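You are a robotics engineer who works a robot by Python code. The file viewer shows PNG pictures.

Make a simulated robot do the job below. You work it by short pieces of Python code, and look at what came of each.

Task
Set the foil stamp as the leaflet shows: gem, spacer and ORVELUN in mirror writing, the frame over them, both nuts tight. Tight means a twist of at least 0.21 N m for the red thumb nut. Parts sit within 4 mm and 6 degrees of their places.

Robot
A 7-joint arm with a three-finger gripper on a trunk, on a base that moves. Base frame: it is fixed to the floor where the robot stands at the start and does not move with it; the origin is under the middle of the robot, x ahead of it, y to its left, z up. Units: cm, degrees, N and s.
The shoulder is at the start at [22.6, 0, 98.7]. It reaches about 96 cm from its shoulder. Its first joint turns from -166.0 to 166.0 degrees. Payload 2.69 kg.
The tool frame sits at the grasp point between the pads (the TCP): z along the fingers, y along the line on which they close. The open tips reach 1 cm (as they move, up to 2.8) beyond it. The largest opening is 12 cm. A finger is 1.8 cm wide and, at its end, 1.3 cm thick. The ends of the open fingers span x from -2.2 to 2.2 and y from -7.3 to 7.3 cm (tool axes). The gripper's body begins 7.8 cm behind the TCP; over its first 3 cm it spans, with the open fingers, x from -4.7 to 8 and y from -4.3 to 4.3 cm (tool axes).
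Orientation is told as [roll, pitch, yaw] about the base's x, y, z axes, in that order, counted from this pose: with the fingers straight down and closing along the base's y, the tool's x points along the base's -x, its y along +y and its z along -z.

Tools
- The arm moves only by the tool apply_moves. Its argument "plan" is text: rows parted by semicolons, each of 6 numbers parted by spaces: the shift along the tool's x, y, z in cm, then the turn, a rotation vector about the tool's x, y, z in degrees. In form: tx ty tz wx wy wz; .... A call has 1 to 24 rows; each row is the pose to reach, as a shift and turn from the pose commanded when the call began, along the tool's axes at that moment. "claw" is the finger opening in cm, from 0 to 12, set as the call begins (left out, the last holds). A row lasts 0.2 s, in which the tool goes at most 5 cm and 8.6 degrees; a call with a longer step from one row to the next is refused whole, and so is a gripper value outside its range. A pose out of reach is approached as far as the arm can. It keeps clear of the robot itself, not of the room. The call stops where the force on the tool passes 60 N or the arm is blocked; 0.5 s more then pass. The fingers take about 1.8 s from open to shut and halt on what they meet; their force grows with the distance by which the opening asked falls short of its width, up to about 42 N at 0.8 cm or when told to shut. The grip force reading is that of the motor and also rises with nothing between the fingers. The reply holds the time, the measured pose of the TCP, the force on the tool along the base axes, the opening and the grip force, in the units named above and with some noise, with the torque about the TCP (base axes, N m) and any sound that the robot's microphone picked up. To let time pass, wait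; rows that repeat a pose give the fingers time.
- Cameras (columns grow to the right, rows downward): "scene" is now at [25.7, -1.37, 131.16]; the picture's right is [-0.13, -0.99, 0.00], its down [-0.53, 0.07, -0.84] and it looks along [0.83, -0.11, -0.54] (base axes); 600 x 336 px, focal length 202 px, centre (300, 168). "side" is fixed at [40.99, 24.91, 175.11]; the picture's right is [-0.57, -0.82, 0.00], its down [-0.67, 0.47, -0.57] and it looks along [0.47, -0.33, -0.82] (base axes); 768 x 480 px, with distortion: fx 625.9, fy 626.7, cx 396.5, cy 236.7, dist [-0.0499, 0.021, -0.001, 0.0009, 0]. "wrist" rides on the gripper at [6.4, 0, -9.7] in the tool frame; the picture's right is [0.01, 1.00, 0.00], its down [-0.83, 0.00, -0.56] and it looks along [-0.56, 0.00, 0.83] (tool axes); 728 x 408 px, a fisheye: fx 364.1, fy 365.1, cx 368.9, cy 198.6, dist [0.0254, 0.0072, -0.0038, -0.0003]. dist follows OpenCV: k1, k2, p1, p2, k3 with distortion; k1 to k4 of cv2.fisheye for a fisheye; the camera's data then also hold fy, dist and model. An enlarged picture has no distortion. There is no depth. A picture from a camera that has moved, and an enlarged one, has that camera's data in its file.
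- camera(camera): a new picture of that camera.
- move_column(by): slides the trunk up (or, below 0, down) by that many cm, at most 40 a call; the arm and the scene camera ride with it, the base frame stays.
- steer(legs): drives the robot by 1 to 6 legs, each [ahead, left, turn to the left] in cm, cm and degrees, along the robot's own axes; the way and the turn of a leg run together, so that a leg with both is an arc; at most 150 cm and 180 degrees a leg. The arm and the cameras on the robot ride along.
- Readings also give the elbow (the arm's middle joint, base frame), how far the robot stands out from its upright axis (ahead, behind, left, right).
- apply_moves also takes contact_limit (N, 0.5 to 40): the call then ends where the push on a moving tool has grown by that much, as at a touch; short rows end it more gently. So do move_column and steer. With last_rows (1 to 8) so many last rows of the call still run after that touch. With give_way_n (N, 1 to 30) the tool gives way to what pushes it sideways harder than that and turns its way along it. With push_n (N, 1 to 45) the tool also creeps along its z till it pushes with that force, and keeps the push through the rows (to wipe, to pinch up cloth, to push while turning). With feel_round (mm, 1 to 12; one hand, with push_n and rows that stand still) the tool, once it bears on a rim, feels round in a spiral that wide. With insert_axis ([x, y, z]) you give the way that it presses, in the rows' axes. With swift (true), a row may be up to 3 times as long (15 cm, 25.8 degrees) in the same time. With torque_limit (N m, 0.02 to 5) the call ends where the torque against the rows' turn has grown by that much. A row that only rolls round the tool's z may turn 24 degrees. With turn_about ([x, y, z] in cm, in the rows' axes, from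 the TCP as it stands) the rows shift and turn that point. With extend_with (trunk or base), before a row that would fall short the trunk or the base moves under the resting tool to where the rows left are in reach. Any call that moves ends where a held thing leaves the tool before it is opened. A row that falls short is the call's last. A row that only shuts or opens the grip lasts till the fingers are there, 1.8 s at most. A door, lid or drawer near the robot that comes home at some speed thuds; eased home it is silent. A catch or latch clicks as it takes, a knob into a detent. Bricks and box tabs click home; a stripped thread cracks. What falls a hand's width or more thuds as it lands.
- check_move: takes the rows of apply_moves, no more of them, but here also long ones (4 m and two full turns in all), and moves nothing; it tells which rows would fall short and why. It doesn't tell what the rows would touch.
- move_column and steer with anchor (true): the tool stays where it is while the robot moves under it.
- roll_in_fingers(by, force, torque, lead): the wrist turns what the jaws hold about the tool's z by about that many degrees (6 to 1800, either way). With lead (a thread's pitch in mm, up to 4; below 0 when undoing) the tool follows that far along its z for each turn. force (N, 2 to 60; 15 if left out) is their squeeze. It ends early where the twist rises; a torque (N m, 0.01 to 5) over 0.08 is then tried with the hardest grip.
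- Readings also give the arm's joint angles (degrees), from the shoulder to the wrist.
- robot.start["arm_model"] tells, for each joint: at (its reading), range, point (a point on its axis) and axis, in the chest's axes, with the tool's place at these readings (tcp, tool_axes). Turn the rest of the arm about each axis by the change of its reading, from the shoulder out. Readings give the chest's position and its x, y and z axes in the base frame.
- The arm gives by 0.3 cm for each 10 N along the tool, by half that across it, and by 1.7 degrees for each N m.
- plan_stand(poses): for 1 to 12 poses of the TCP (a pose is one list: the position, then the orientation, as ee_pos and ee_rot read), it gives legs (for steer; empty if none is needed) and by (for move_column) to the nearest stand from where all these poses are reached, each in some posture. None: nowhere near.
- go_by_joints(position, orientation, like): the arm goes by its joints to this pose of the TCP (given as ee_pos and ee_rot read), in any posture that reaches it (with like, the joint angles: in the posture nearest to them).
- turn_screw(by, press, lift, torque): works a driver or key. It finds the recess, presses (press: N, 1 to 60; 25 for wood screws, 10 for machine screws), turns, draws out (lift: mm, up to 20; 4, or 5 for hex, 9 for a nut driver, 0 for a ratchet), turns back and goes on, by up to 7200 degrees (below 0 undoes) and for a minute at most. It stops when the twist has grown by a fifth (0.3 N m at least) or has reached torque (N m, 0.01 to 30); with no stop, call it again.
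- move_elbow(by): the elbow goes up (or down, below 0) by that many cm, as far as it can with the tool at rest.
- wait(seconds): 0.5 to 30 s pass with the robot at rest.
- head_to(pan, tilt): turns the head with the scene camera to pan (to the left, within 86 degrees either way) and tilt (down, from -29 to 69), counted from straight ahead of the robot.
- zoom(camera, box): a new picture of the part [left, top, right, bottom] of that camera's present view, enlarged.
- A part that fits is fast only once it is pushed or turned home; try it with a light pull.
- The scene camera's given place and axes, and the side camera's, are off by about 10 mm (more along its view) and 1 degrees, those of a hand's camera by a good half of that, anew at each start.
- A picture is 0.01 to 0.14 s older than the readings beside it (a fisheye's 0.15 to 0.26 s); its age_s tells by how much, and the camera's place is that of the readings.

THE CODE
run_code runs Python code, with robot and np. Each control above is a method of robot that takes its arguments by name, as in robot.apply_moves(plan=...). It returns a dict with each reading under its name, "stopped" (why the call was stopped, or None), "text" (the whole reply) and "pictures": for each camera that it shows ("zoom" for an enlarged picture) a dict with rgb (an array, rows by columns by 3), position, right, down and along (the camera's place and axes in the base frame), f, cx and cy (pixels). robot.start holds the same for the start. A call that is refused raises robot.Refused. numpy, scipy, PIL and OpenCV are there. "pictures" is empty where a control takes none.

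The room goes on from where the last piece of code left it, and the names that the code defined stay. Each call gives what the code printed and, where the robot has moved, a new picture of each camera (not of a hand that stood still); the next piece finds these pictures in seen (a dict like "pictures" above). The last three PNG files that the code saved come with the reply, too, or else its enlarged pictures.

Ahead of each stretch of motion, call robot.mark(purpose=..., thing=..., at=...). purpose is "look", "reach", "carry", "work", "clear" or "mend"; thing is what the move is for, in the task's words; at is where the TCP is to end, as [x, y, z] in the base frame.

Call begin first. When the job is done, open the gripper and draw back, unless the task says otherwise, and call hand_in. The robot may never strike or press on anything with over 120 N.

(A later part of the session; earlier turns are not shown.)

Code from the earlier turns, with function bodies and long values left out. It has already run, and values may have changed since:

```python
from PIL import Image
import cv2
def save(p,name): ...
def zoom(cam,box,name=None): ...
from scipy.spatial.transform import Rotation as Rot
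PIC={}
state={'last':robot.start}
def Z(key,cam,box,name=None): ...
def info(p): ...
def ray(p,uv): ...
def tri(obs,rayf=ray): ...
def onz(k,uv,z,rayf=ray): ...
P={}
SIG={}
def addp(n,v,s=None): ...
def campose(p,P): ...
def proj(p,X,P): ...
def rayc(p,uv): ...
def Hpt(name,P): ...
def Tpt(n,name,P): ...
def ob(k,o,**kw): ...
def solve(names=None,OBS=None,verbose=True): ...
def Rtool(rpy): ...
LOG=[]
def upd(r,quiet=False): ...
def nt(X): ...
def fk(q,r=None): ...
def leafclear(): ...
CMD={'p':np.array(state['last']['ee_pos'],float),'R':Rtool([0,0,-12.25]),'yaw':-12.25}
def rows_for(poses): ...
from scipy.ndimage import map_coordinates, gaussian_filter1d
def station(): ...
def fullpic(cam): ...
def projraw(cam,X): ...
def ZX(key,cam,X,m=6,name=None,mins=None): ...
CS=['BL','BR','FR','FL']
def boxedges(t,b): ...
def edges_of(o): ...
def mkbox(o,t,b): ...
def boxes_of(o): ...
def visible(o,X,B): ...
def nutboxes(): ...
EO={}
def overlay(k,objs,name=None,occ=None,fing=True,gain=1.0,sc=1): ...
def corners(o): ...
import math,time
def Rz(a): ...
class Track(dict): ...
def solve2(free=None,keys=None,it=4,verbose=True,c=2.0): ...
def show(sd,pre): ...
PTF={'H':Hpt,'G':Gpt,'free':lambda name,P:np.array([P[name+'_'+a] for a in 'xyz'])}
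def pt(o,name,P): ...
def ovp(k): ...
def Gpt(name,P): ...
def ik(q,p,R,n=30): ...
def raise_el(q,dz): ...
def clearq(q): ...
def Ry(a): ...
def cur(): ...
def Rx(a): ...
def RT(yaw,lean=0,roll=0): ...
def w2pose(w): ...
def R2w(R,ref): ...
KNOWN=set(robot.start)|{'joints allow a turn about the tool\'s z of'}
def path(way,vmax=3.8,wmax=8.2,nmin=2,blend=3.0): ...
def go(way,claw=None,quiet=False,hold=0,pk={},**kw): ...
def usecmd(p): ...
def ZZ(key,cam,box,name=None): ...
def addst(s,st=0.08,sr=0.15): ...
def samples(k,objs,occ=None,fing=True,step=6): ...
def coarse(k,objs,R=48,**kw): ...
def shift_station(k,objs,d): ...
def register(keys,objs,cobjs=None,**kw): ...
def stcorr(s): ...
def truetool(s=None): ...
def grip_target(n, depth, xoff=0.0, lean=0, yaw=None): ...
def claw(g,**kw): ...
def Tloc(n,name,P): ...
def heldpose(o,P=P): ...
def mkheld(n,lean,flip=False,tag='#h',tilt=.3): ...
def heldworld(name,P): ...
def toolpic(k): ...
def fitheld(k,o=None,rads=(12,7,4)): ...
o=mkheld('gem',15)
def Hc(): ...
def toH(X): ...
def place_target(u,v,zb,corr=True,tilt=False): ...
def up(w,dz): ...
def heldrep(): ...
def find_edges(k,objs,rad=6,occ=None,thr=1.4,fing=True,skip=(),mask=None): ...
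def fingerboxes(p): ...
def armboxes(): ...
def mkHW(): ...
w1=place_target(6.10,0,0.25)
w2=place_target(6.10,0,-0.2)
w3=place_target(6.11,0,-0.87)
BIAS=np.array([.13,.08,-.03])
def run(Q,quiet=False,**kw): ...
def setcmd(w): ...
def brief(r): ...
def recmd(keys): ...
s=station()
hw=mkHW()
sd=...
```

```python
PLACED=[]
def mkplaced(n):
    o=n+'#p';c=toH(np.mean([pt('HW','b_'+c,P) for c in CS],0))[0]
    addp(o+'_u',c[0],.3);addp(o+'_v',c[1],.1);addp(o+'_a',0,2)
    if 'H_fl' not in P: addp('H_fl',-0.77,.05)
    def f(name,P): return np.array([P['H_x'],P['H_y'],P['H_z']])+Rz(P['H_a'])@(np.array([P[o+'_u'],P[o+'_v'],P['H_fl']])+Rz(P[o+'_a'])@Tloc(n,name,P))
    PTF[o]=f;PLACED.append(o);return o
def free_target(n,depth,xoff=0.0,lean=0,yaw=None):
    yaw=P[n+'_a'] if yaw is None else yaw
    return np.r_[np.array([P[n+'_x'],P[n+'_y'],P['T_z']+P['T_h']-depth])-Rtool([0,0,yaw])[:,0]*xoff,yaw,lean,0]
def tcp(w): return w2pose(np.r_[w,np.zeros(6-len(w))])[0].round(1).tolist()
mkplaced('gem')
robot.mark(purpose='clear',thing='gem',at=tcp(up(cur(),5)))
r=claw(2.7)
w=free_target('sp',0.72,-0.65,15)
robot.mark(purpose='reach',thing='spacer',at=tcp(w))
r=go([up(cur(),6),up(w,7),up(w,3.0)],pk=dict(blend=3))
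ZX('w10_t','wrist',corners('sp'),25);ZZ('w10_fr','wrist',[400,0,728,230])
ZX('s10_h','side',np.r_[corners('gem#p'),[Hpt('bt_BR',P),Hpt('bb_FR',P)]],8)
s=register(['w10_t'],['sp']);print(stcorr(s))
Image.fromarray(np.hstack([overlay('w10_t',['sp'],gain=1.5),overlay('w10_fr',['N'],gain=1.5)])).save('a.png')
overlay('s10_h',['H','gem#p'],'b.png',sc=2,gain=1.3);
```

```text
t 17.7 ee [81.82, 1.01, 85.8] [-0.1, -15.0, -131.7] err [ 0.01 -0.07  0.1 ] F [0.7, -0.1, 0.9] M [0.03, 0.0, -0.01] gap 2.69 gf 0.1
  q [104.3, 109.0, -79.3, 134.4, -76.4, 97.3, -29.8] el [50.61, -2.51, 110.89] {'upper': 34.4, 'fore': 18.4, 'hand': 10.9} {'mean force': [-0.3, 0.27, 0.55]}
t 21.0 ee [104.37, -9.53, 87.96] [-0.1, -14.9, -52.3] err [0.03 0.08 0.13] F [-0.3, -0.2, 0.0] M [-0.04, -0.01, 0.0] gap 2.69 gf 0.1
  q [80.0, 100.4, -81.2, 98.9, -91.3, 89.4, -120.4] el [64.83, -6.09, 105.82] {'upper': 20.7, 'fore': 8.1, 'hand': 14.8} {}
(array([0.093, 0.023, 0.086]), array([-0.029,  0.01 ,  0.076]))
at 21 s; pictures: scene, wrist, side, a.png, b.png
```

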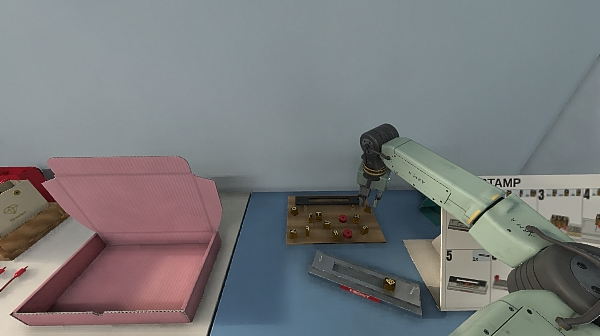

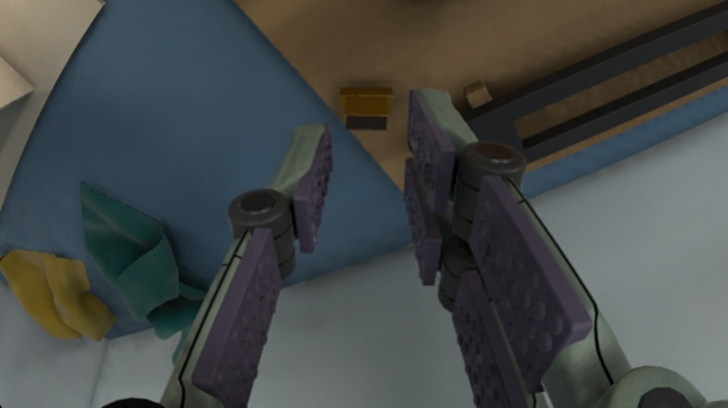

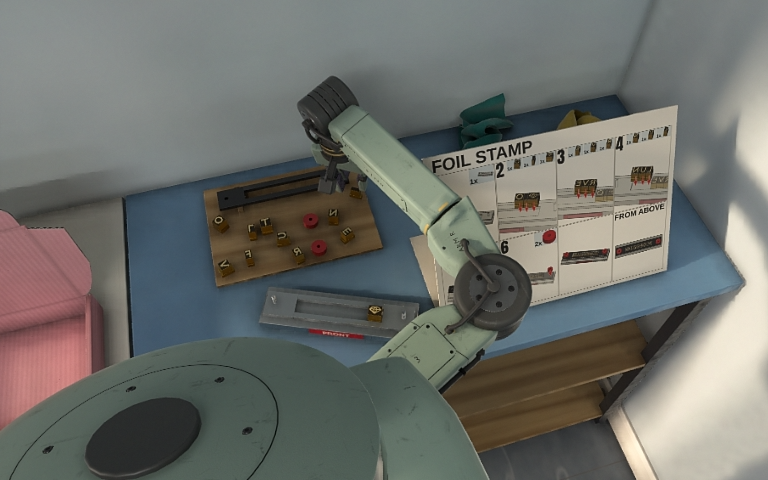

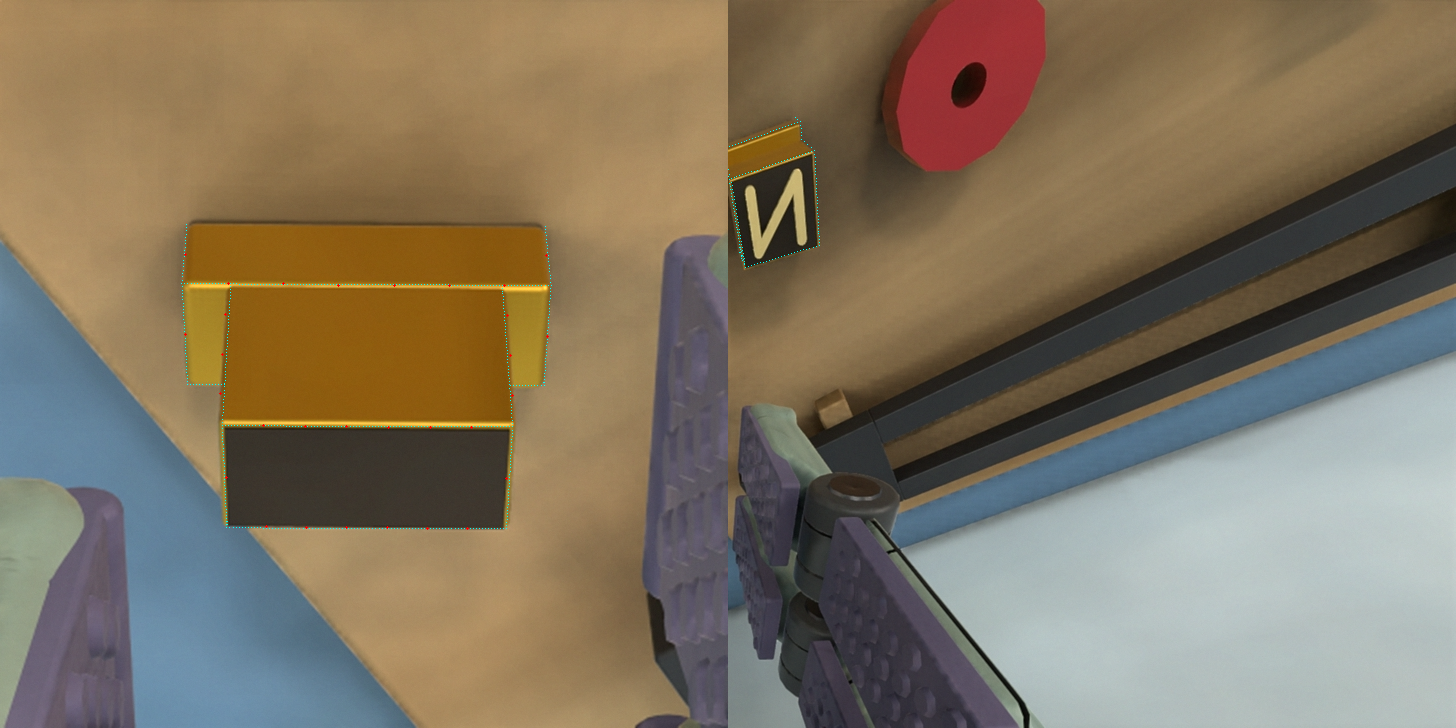

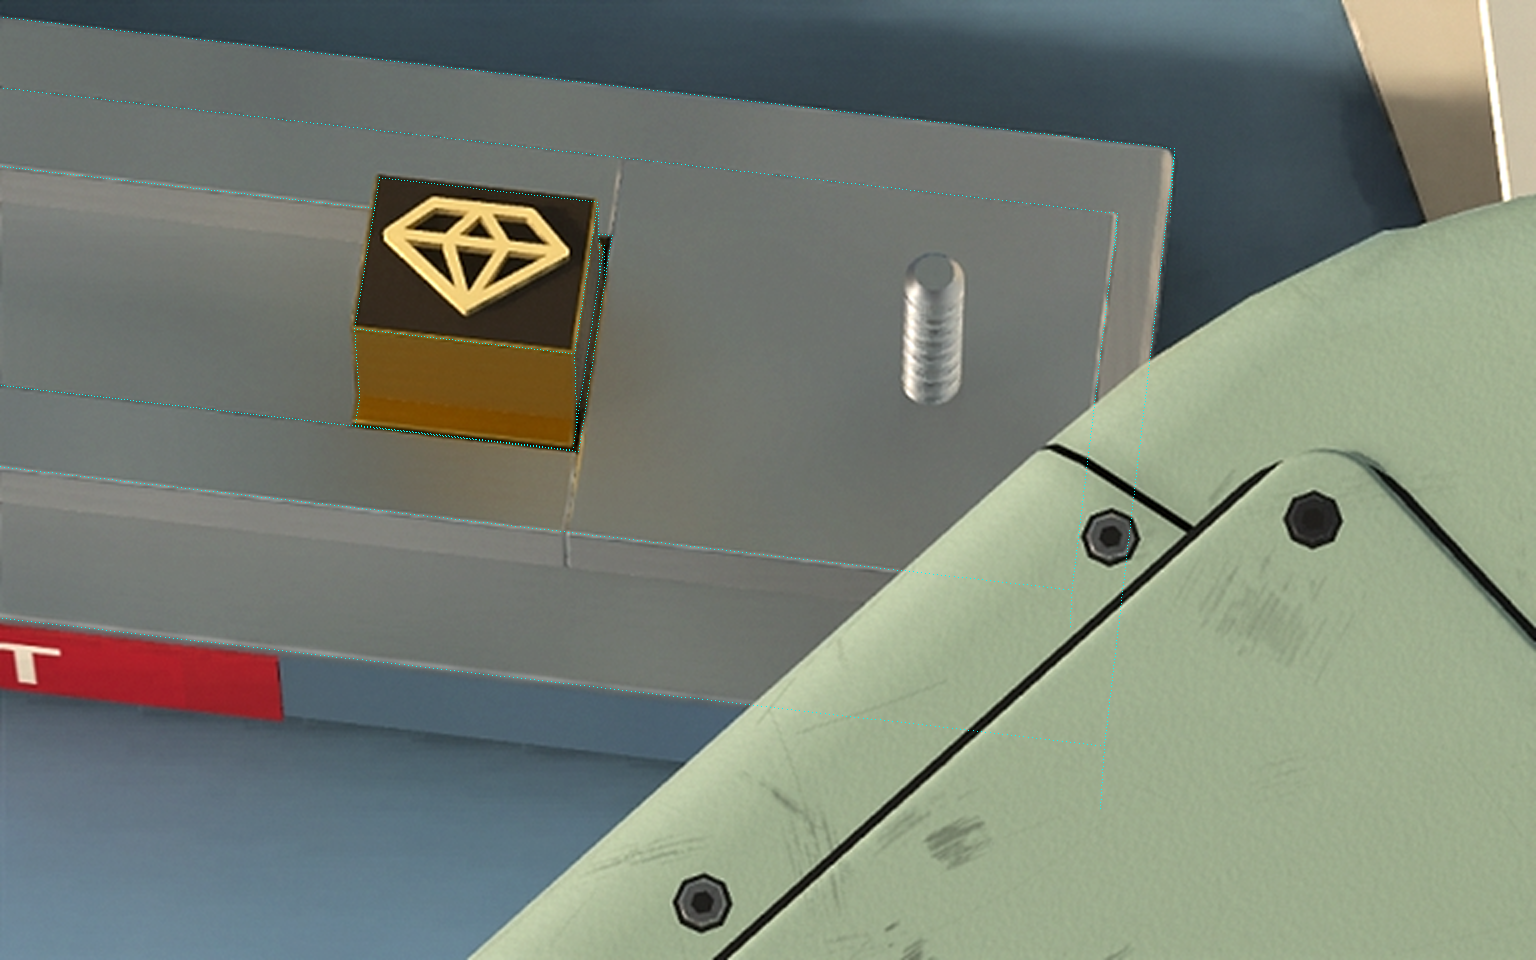

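```python
PIC['s10_h']['occb']=armboxes();find_edges('s10_h',['H','gem#p'],rad=3)
find_edges('w10_fr',['N'],rad=3);ob('w10_fr','free',nut2=(241,85))
sd=solve2(verbose=False);show(sd,['T_','sp_','gem#p','H_fl',s])
w=grip_target('sp',0.72,-0.6,15);print(clearq(ik(state['last']['joint angles'],*w2pose(np.r_[w,0]))))
r=go([up(w,1.5),w],pk=dict(vmax=1.0,blend=.8),contact_limit=6)
if not r['stopped']: r=claw(1.57)
ZZ('w12_g','wrist',[305,75,430,200])
o=mkheld('sp',15);print(heldpose(o)[0]);kk=fitheld('w12_g')
overlay(kk,[o],'a.png',gain=1.6);
```

```text
T_z=80.586±0.052, T_h=2.261±0.017, T_d=1.749±0.004, T_fd=2.375±0.005, T_fh=0.712±0.017, sp_dh=0.005±0.011, sp_x=105.032±0.037, sp_y=-10.783±0.045, sp_a=-52.427±0.262, sp_w=0.754±0.006, gem#p_u=6.067±0.015, gem#p_v=0.001±0.029, gem#p_a=0.050±0.876, H_fl=-0.767±0.048, Q10_t0=0.051±0.038, Q10_r0=-0.005±0.130, Q10_t1=0.042±0.039, Q10_r1=0.009±0.131, Q10_t2=0.108±0.040, Q10_r2=0.051±0.094
{'el': array([ 64.5,  -6.6, 104.1]), 'upper': 20.1, 'fore': 5.9, 'hand': 14.4}
t 22.8 ee [104.27, -9.64, 84.94] [-0.1, -14.9, -52.3] err [-0.03  0.05  0.25] F [0.2, -0.1, 0.0] M [-0.04, 0.02, -0.01] gap 2.69 gf 0.1
  q [80.4, 98.2, -83.9, 100.2, -93.8, 87.1, -119.7] el [64.51, -6.59, 104.37] {'upper': 20.1, 'fore': 7.2, 'hand': 14.6} {}
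t 23.4 ee [104.27, -9.64, 84.92] [-0.1, -14.9, -52.3] err [-0.03  0.05  0.23] F [-0.1, 0.2, 0.0] M [0.0, -0.01, 0.04] gap 1.8 gf 7.2
  q [80.4, 98.2, -83.9, 100.2, -93.8, 87.1, -119.7] el [64.51, -6.59, 104.37] {'upper': 20.1, 'fore': 7.2, 'hand': 14.6} {'mean force': [0.0, 0.27, -0.15]}
[-0.672 -0.024  2.6  ]
sp#h n 22 t [-0.698  0.039  2.647] r [-0.021 -0.366 -0.005] sd [0.02 0.01 0.03 0.27 0.21 0.42]
at 23 s; pictures: scene, wrist, side, a.png
```

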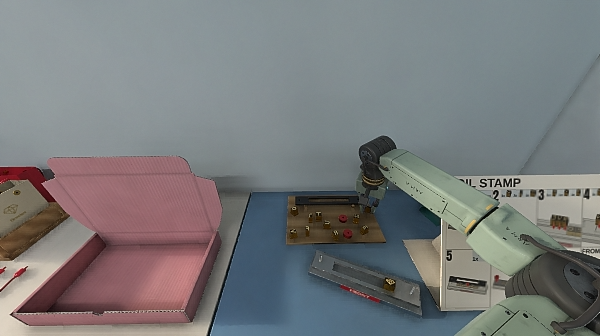

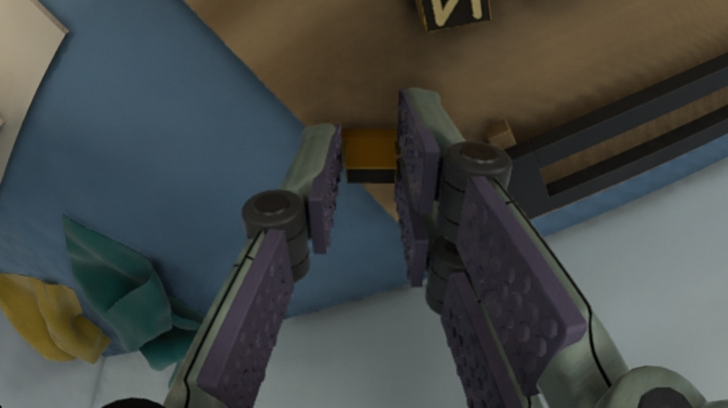

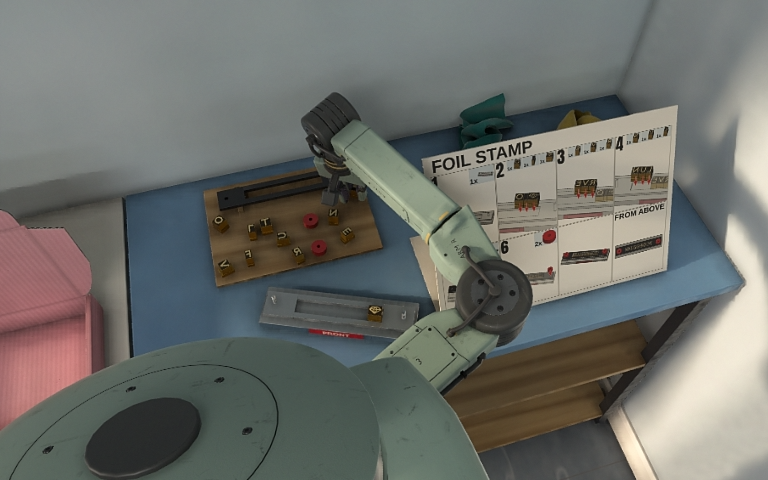

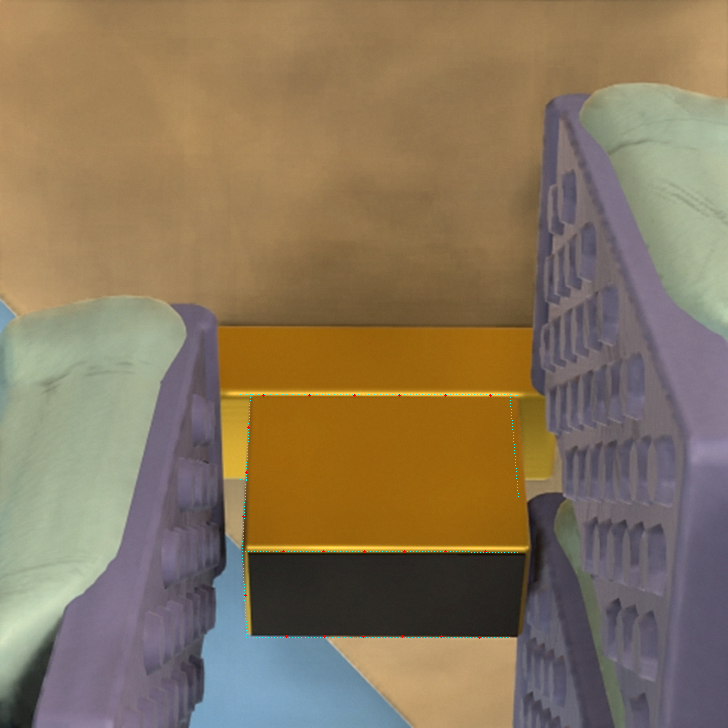

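```python
time.sleep(1.0)
ZZ('w12_g','wrist',[305,75,430,200]);kk=fitheld('w12_g')
Image.fromarray(np.hstack([overlay(kk,[o],gain=1.6),np.clip(np.asarray(PIC['w6_g']['rgb'])*1.6,0,255).astype(np.uint8)])).save('a.png')
ZX('s12','side',corners('sp'),8,mins=18);ZX('c12','scene',corners('sp'),4,mins=10)
Image.fromarray(np.clip(np.hstack([np.asarray(PIC['s12']['rgb']),cv2.resize(np.asarray(PIC['c12']['rgb']),(857,480))])*1.5,0,255).astype(np.uint8)).save('b.png')
```

```text
sp#h n 22 t [-0.698  0.039  2.647] r [-0.019 -0.365 -0.027] sd [0.02 0.01 0.03 0.27 0.21 0.42]
at 23 s; pictures: a.png, b.png
```

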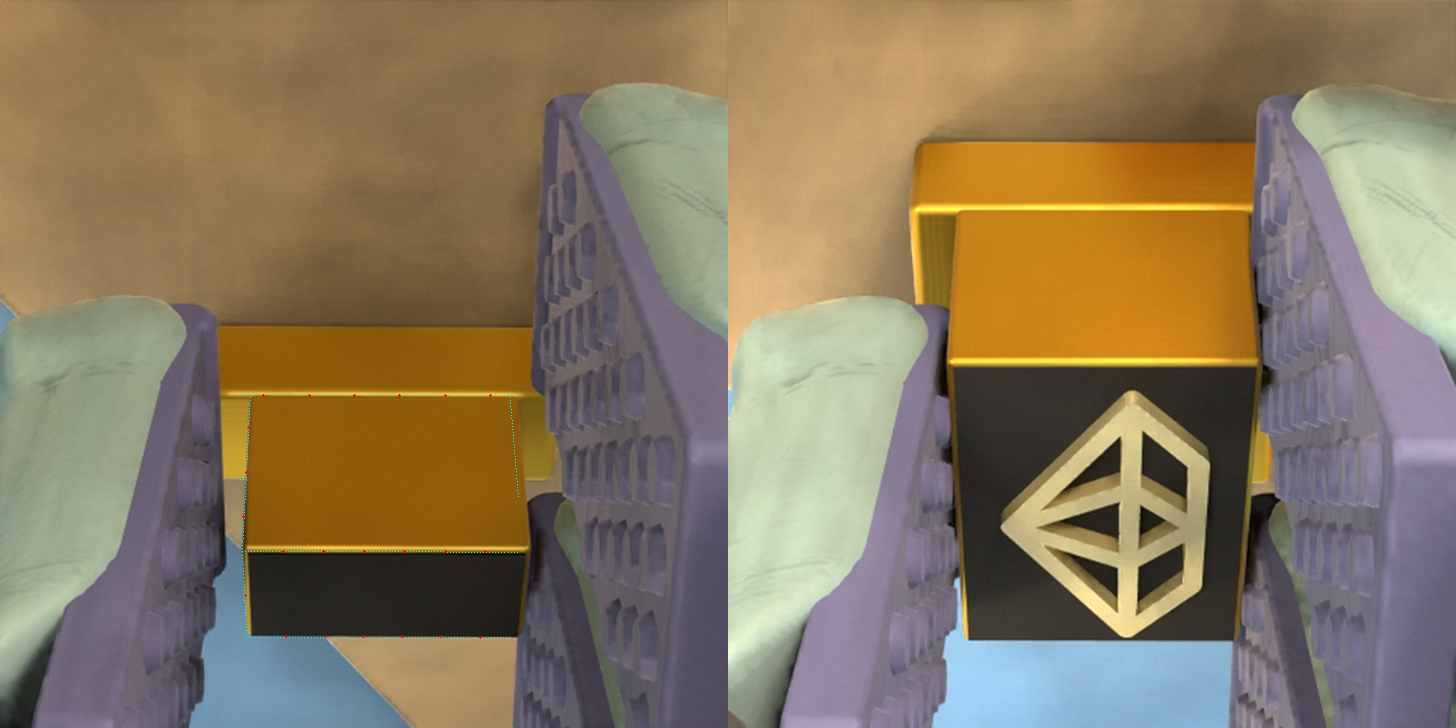

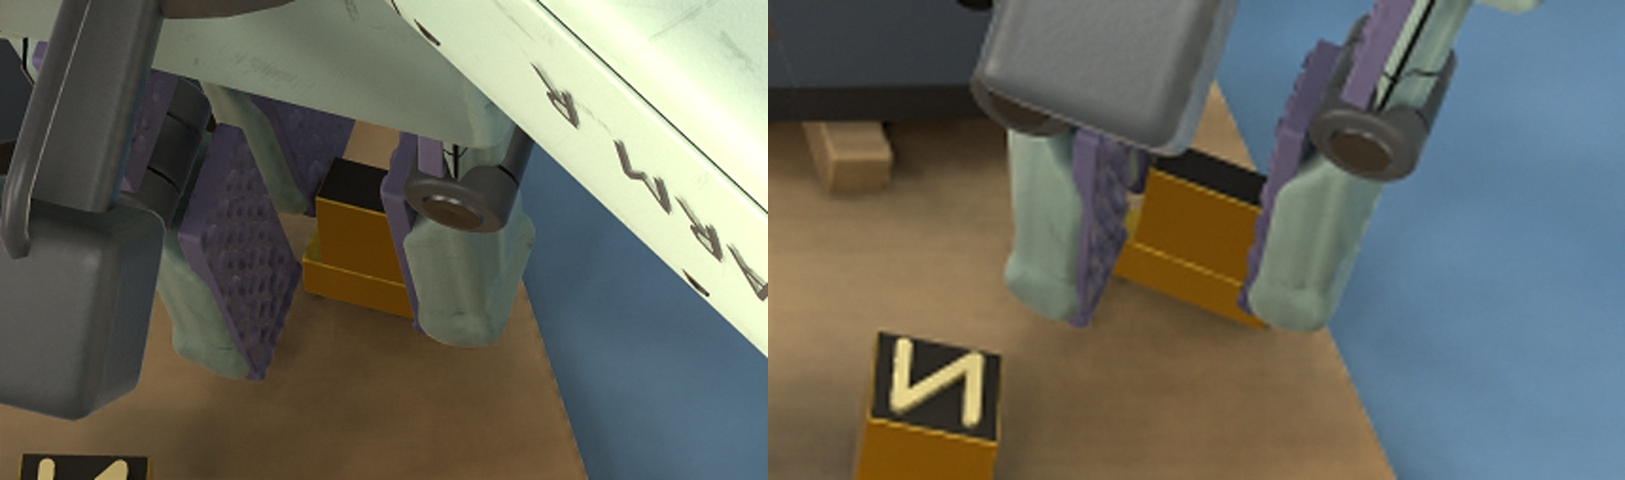

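```python
uL=lambda n:P[n+'#p_u']-P[n+'_w']/2
u_sp=uL('gem')-0.07-P['sp_w']/2
w=place_target(u_sp,0,0.6,corr=False)
robot.mark(purpose='carry',thing='spacer',at=tcp(up(w,-1.4)))
r=go([up(cur(),3.2)],pk=dict(vmax=1.8))
EO['w12_g@']=[]
ZZ('w13_g','wrist',[305,75,430,200]);kk=fitheld('w13_g');overlay(kk,[o],'a.png',gain=1.6);
```

```text
t 24.6 ee [104.24, -9.57, 88.17] [-0.1, -14.9, -52.3] err [-0.06  0.12  0.28] F [0.1, 0.9, 1.0] M [0.04, 0.0, -0.04] gap 1.8 gf 7.7
  q [80.2, 100.6, -81.3, 98.9, -91.0, 89.3, -120.6] el [64.82, -6.43, 105.64] {'upper': 20.9, 'fore': 8.0, 'hand': 14.7} {}
sp#h n 26 t [-0.675 -0.001  2.605] r [-0.028 -0.608  0.003] sd [0.01 0.   0.03 0.26 0.21 0.42]
at 25 s; pictures: scene, wrist, side, a.png
```

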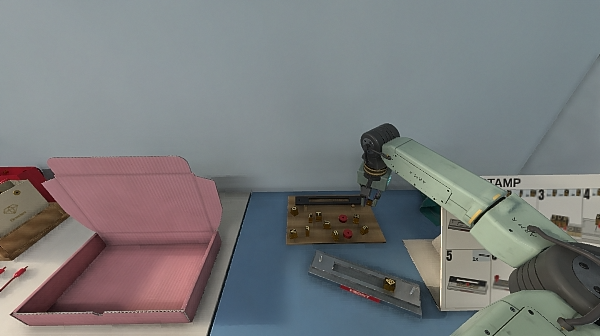

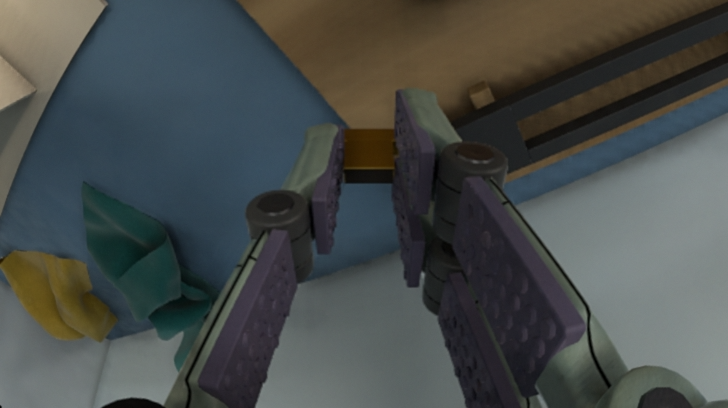

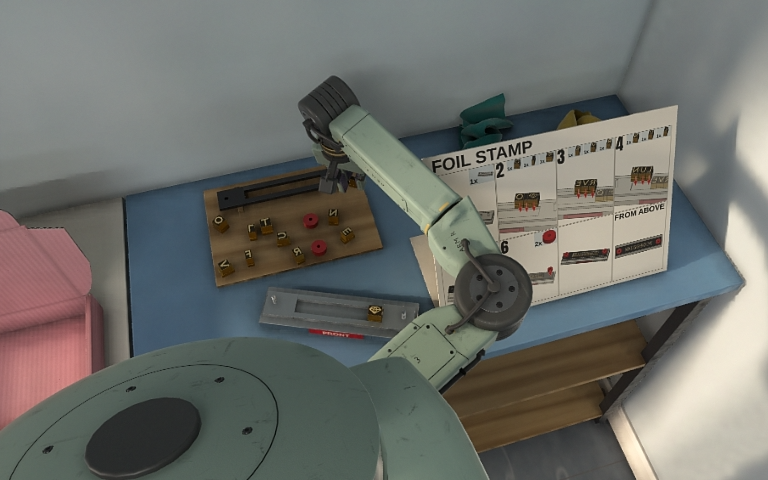

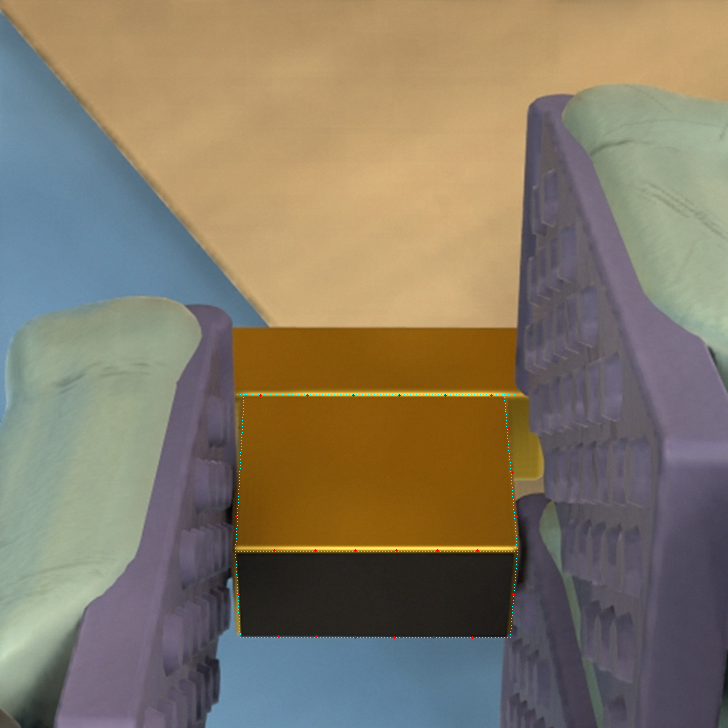

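```python
def measure_place(tag,outs=True):
    o=state['held'];s=station();hw=mkHW()
    for k in EO:
        if k.endswith('@'): EO[k]=[e for e in EO[k] if e[0]!=o]
    kg,kh,kh2,ks,kc=[f'{a}{tag}_{b}' for a,b in('wg','wh','wi','sg','cg')]
    ZZ(kg,'wrist',[305,75,430,200]);ZZ(kh,'wrist',[255,0,485,130]);ZZ(kh2,'wrist',[290,120,450,290])
    X=corners(hw);X=np.r_[X,X+Rz(P['H_a'])@[3,0,0],X+Rz(P['H_a'])@[-2,-2,-2]]
    ZX(ks,'side',X,8);ZX(kc,'scene',X,4)
    for k in(ks,kc): PIC[k]['occb']=armboxes()
    for k in(kg,kh,kh2): PIC[k]['sig']=1.4
    kk=fitheld(kg);nb=PLACED[-4:]
    for rad in(12,7,4):
        for k in(kh,kh2): find_edges(k,['H']+nb,rad=rad,occ=[hw]+PLACED,thr=.9)
        for k in(ks,kc): find_edges(k,['H',hw]+nb,rad=min(rad,6 if k==ks else 4),occ=PLACED)
        solve2(free=lambda n:n.startswith(s+'_'),keys=[kh,kh2,ks,kc],it=3,verbose=False)
    sd=solve2(free=lambda n:n.startswith((s+'_',o+'_')+tuple(x+'_' for x in nb[-1:])),keys=[kh,kh2,ks,kc,kk]+state.get('rowkeys',[]))
    show(sd,[s+'_',nb[-1]]);heldrep();n=nb[-1][:-2];print('neighbour left face',round(uL(n),3))
    if outs:
        Image.fromarray(np.hstack([overlay(kh,['H',hw]+nb,gain=1.3),overlay(kh2,['H',hw]+nb,gain=1.3)])).save('a.png')
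        overlay(ks,['H',hw]+nb,'b.png',sc=1.5,gain=1.3);overlay(kc,['H',hw]+nb,'c.png',sc=1.5,gain=1.3)
    return sd
state['rowkeys']=['s10_h']
lastcorr=stcorr('Q7')[0]
w=place_target(u_sp-0.35,0.02,0.55,corr=lastcorr)
r=go([up(cur(),3.0)+np.r_[-2,1,0,0,0,0],up(w,3.8),w],pk=dict(vmax=3.2,blend=2.2))
sd=measure_place(14)
```

```text
t 27.7 ee [83.6, 3.23, 87.15] [-0.2, -14.9, -131.8] err [-0.02  0.12  0.16] F [-0.3, 0.0, -0.7] M [-0.04, 0.0, -0.02] gap 1.8 gf 7.0
  q [100.1, 110.3, -77.5, 133.8, -73.1, 98.1, -25.8] el [53.35, -2.81, 112.05] {'upper': 33.3, 'fore': 19.9, 'hand': 13.5} {}
sp#h n 26 t [-0.67   0.002  2.601] r [ 0.056 -0.358  0.081] sd [0.01 0.   0.03 0.26 0.21 0.42]
w14_h n36 med0.26; w14_i n15 med0.33; s14_g n59 med0.68; c14_g n65 med0.56; w14_g@ n26 med0.45; s10_h n32 med0.89
gem#p_u=6.081±0.006, gem#p_v=-0.004±0.006, gem#p_a=-0.041±0.413, Q14_t0=0.033±0.015, Q14_r0=-0.041±0.090, Q14_t1=0.057±0.015, Q14_r1=0.113±0.095, Q14_t2=0.177±0.011, Q14_r2=-0.039±0.057
{'BL': [3.678, 1.14, 0.724], 'BR': [4.432, 1.145, 0.729], 'FR': [4.451, -1.229, 0.724], 'FL': [3.696, -1.235, 0.719]} slot 7.306 1.255
neighbour left face 4.952
at 28 s; pictures: scene, wrist, side, a.png, b.png, c.png
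```

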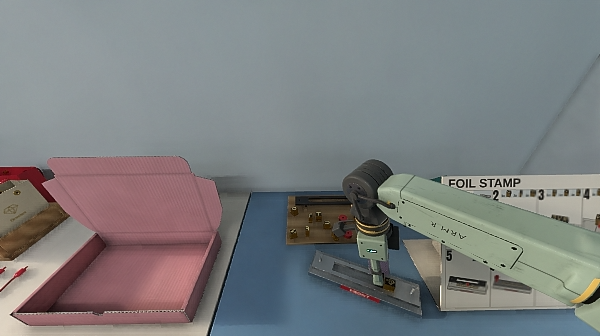

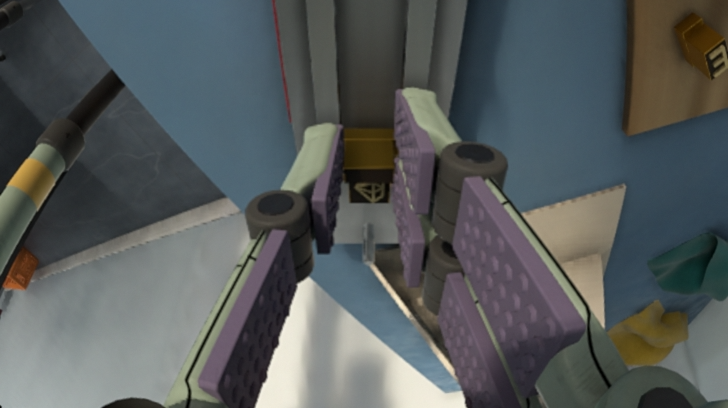

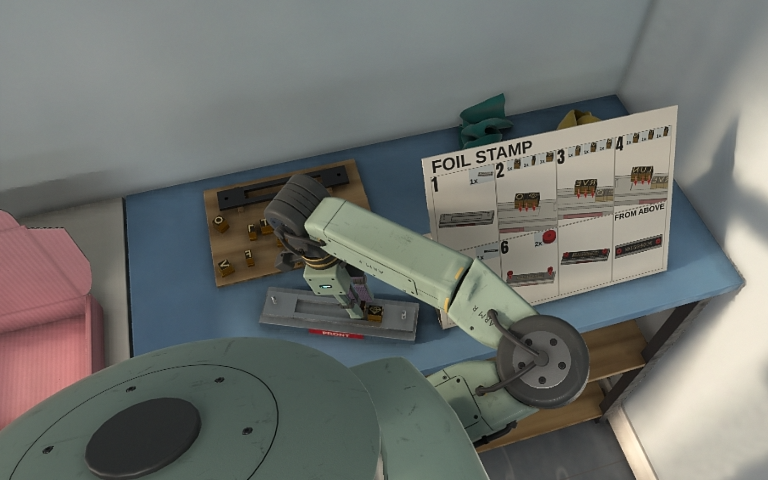

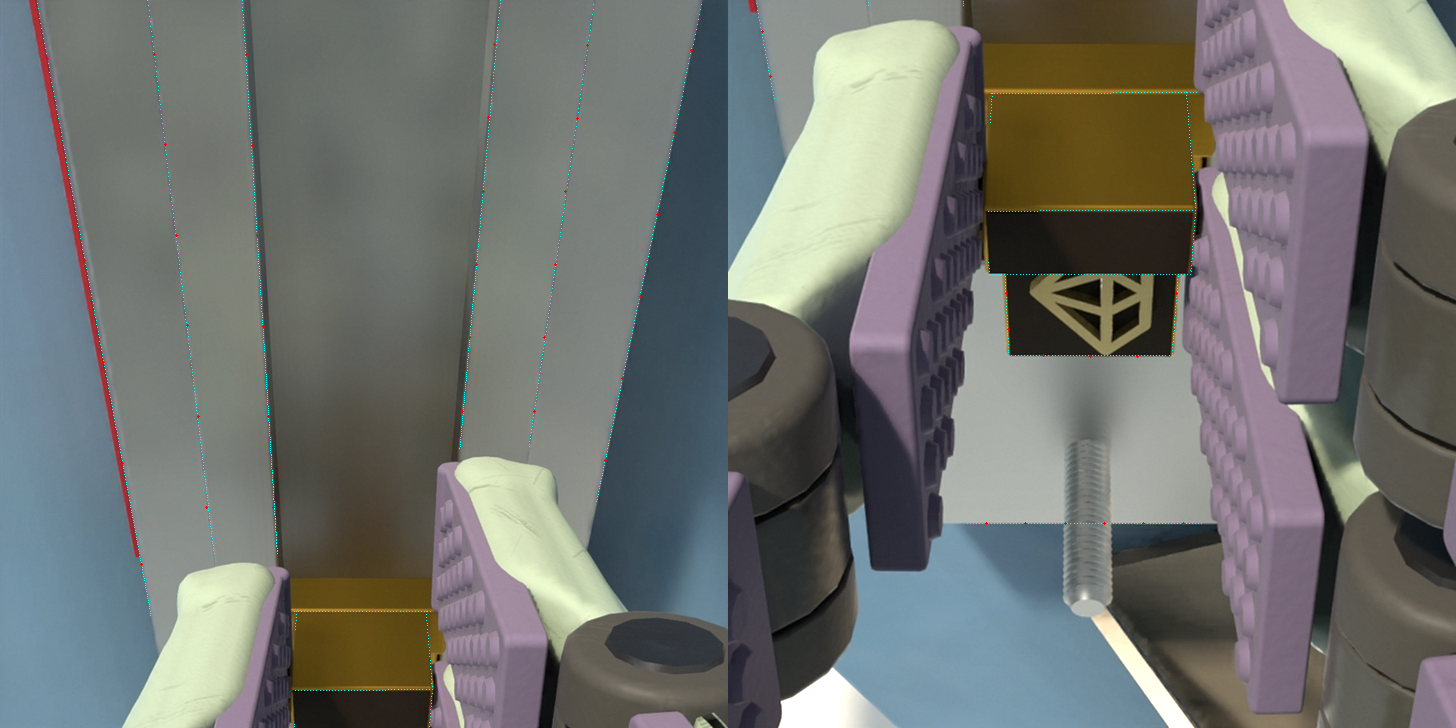

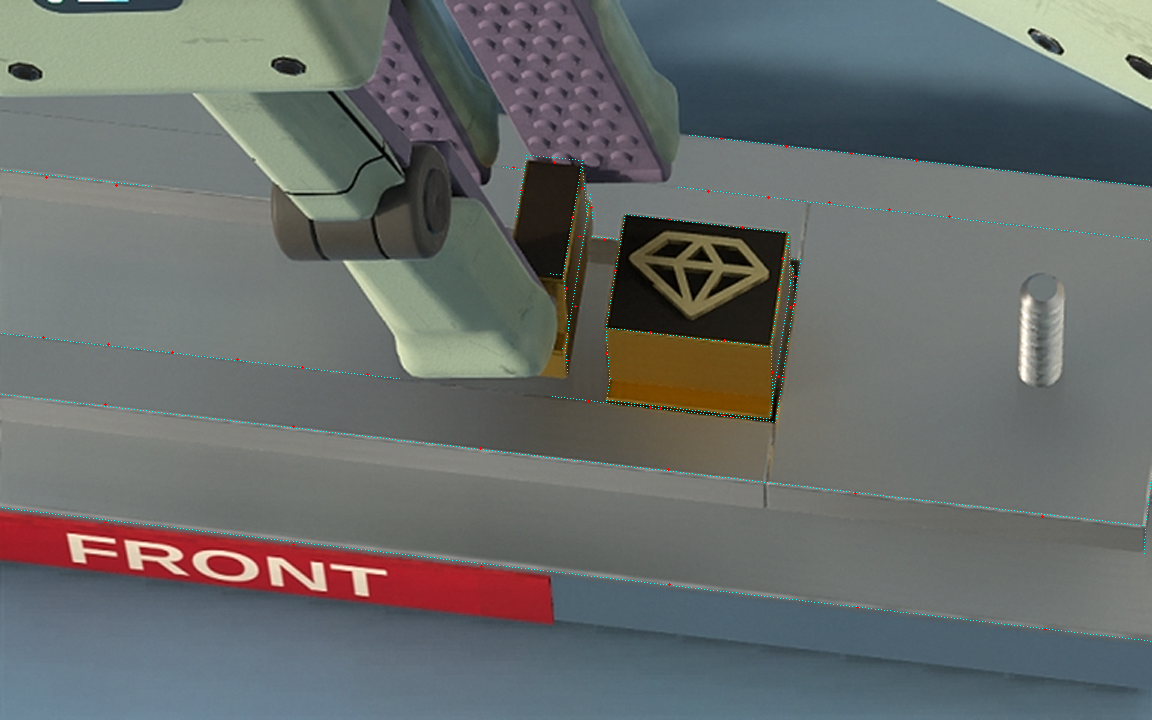

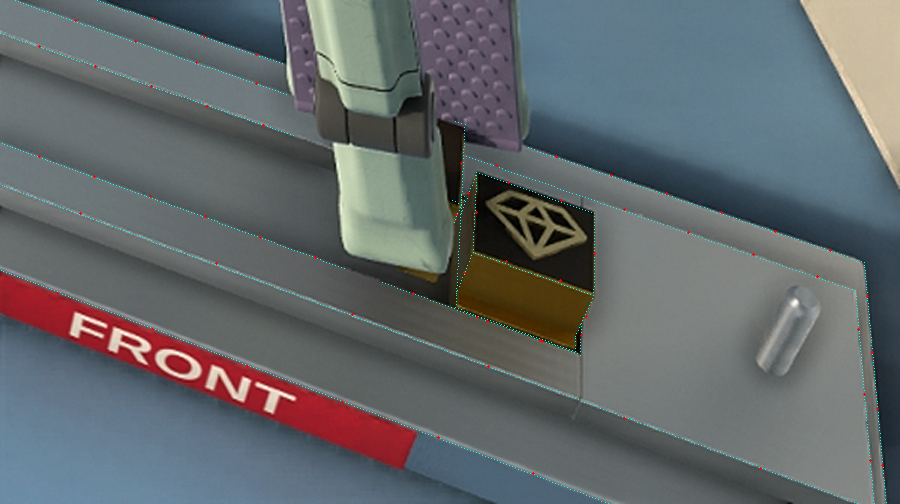

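```python
def lower(u,vend=0.03,zb=-0.77,v0=0.0,lead=0.06,lim=4):
    W=[place_target(u-lead*1.5,v0,0.28),place_target(u-lead,v0,-0.12),place_target(u-lead*.5,vend,-0.35),place_target(u,vend,zb)]
    return go(W,pk=dict(vmax=.3,blend=.1),contact_limit=lim)
r=lower(uL('gem')-0.06-P['sp_w']/2,0.035)
sd=measure_place(15)
```

```text
STOPPED: stopped in row 8: the force on the tool changed by as much as was asked; the commanded pose now lies on the row's line, as far along as the tool got of 8
t 29.8 ee [83.39, 2.71, 85.96] [-0.3, -14.9, -132.2] err [-0.   -0.02 -0.  ] F [0.1, -0.7, -0.8] M [-0.01, 0.0, 0.02] gap 1.8 gf 7.9
  q [100.4, 109.4, -79.5, 134.4, -75.1, 97.2, -25.5] el [52.93, -3.6, 111.29] {'upper': 33.1, 'fore': 19.3, 'hand': 13.2} {}
sp#h n 26 t [-0.661 -0.     2.573] r [-0.03  -0.389  0.19 ] sd [0.01 0.   0.03 0.27 0.21 0.42]
w15_h n36 med0.55; w15_i n12 med0.50; s15_g n52 med0.58; c15_g n59 med0.51; w15_g@ n26 med0.59; s10_h n32 med0.83
gem#p_u=6.071±0.007, gem#p_v=-0.006±0.006, gem#p_a=-0.094±0.375, Q15_t0=-0.061±0.015, Q15_r0=-0.427±0.107, Q15_t1=-0.075±0.017, Q15_r1=0.417±0.103, Q15_t2=-0.218±0.011, Q15_r2=0.048±0.057
{'BL': [4.253, 1.232, -0.621], 'BR': [5.007, 1.228, -0.607], 'FR': [4.995, -1.147, -0.606], 'FL': [4.241, -1.143, -0.619]} slot 7.306 1.255
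neighbour left face 4.941
at 30 s; pictures: scene, wrist, side, a.png, b.png, c.png
```

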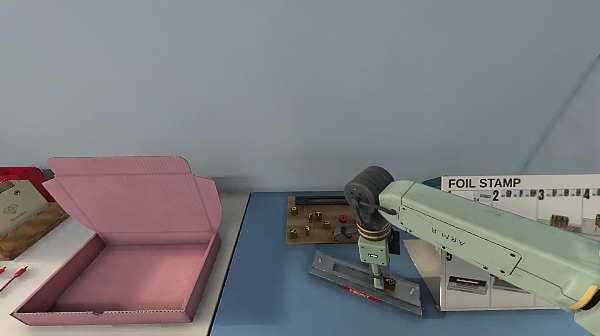

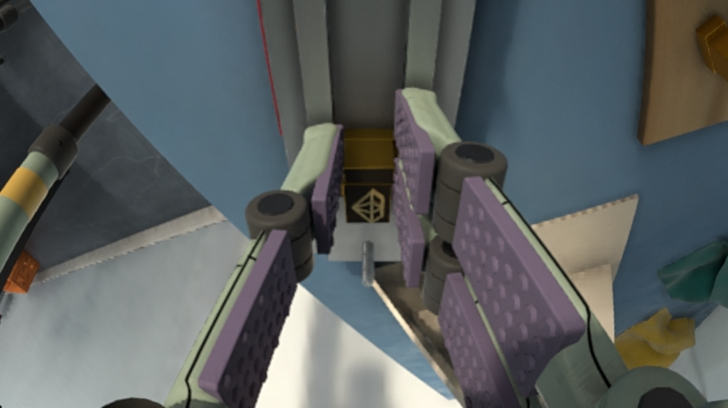

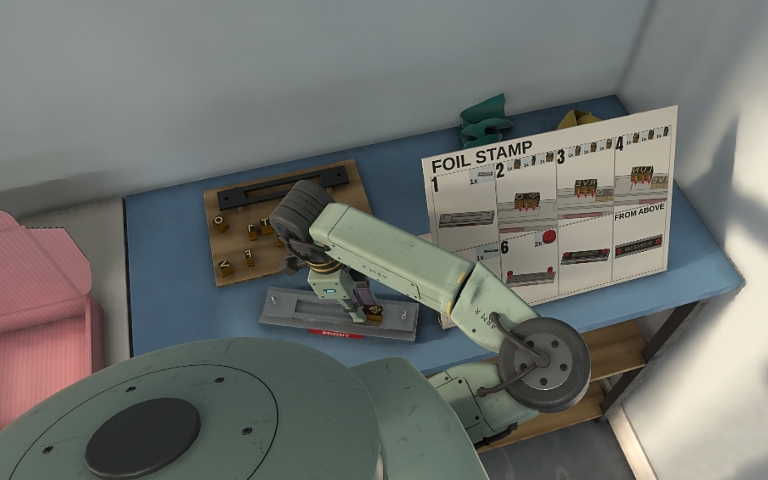

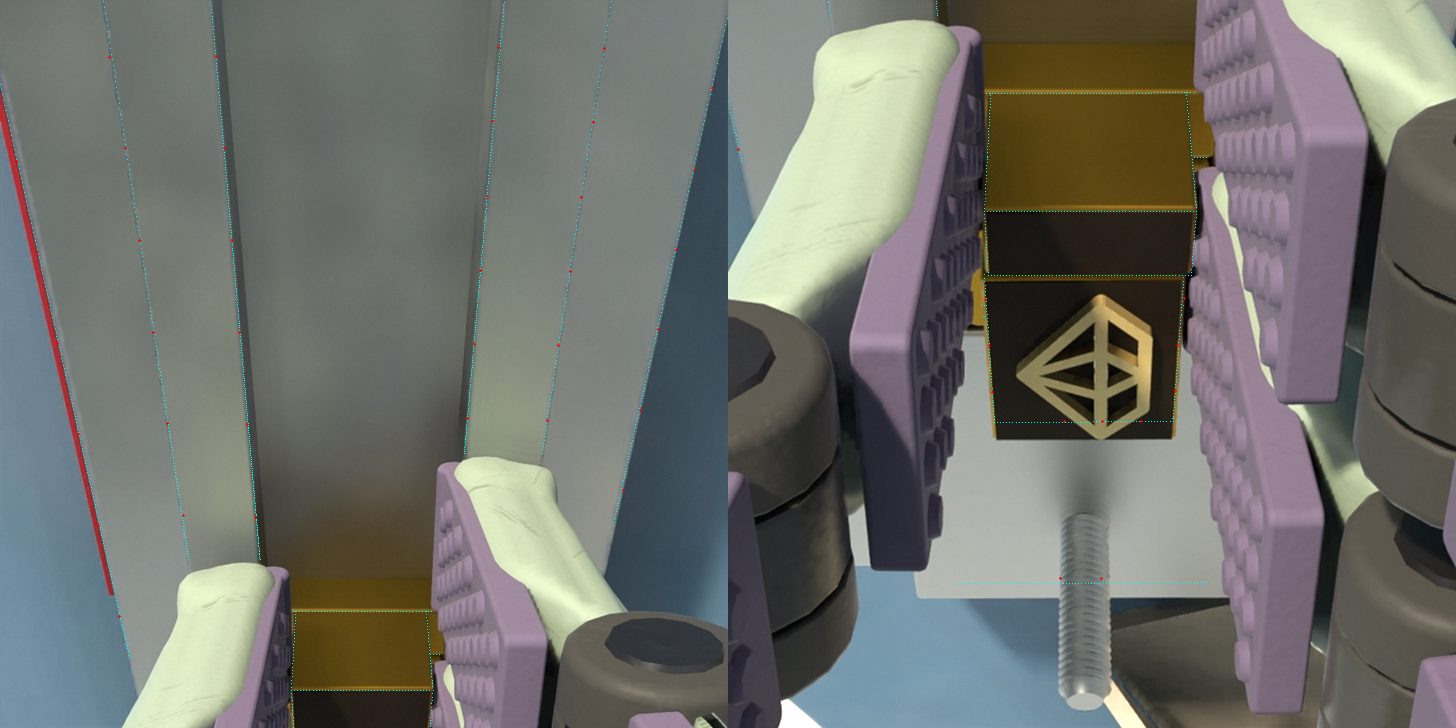

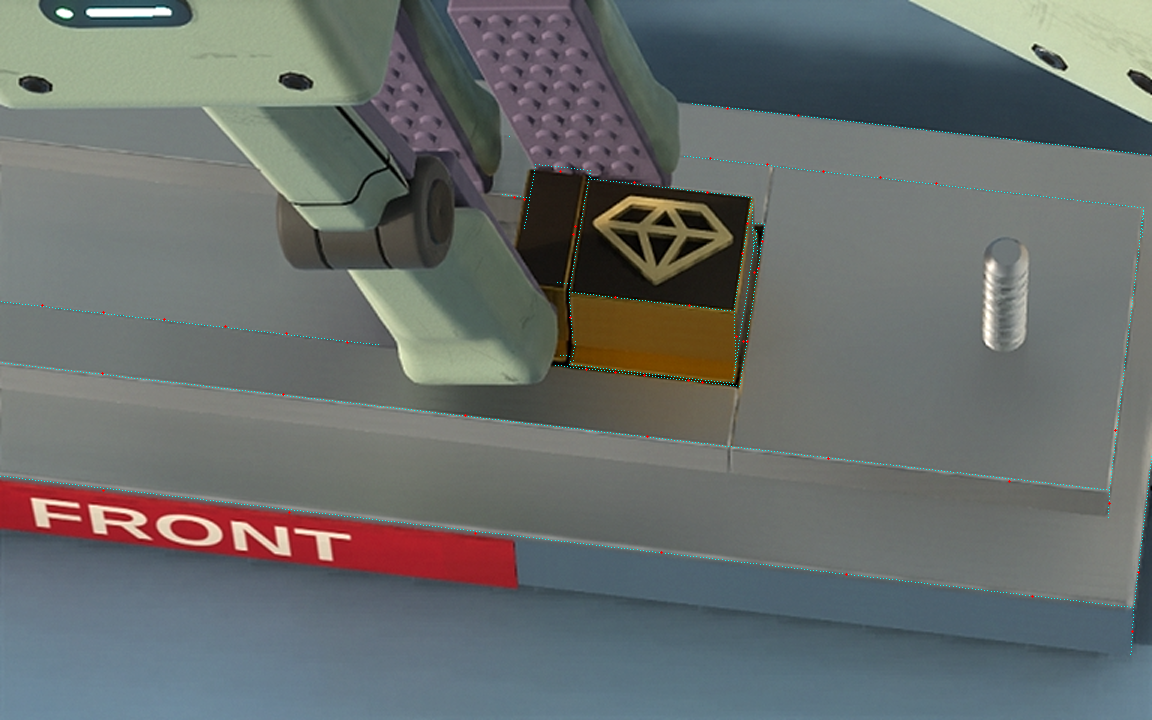

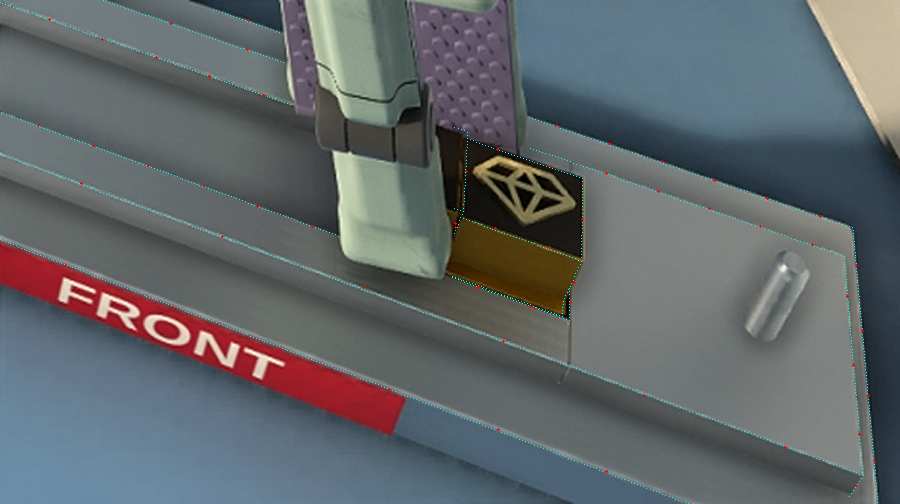

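```python
def run(Q,quiet=False,**kw):
    poses=[w2pose(w) for w in Q];w0=cur();b0=np.array(state['last']['ee_pos'])-CMD['p']
    r=robot.apply_moves(plan=rows_for(poses),**kw); upd(r,True);w=Q[-1];state['Q']=np.array(Q)
    if r['stopped']:
        import re
        print('STOPPED:',r['stopped'][:90],'| rows',len(Q));m=re.search(r'row (\d+)',r['stopped']);n=int(m.group(1)) if m else len(Q)
        W=np.r_[[w0],Q[:n]];D=np.concatenate([np.linspace(a,b,30) for a,b in zip(W[:-1],W[1:])])
        Rm=Rtool(r['ee_rot'])
        w=min(D,key=lambda d:np.linalg.norm(w2pose(d)[0]+b0-r['ee_pos'])**2+(20*Rot.from_matrix(w2pose(d)[1].T@Rm).magnitude())**2)
    setcmd(w);LOG[-1]['cmd']=(CMD['p'].copy(),CMD['R'].copy())
    if not quiet: brief(r)
    return r
def resetst(s,t=(0,0,0)):
    for i in range(3): P[f'{s}_t{i}']=float(t[i]);P[f'{s}_r{i}']=0.
state['n']=14;wend=place_target(4.952-0.06-P['sp_w']/2,0.035,-0.77);state['n']=15
print(wend,cur(),np.array(LOG[-1]['ee_pos'])-LOG[-2]['ee_pos'],w2pose(wend)[0]-LOG[-2]['cmd'][0])
setcmd(up(wend,.12));resetst('Q15',stcorr('Q14')[0])
sd=measure_place(15)
```

```text
[  82.717    2.037   82.745 -131.948   14.894   -0.057] [  82.78     2.121   83.285 -132.323   14.893   -0.056] [-0.21 -0.52 -1.19] [-0.292 -0.457 -1.57 ]
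sp#h n 26 t [-0.66  -0.     2.573] r [-0.028 -0.391  0.189] sd [0.01 0.   0.03 0.27 0.21 0.42]
w15_h n36 med0.25; w15_i n21 med0.26; s15_g n57 med0.52; c15_g n57 med0.48; w15_g@ n26 med0.44; s10_h n32 med0.98
gem#p_u=6.089±0.007, gem#p_v=-0.004±0.006, gem#p_a=-0.089±0.358, Q15_t0=0.098±0.012, Q15_r0=-0.067±0.083, Q15_t1=0.105±0.012, Q15_r1=0.154±0.087, Q15_t2=0.144±0.010, Q15_r2=-0.329±0.055
{'BL': [4.136, 1.233, -0.744], 'BR': [4.89, 1.229, -0.739], 'FR': [4.877, -1.146, -0.736], 'FL': [4.122, -1.142, -0.741]} slot 7.306 1.255
neighbour left face 4.959
at 30 s; pictures: a.png, b.png, c.png
```

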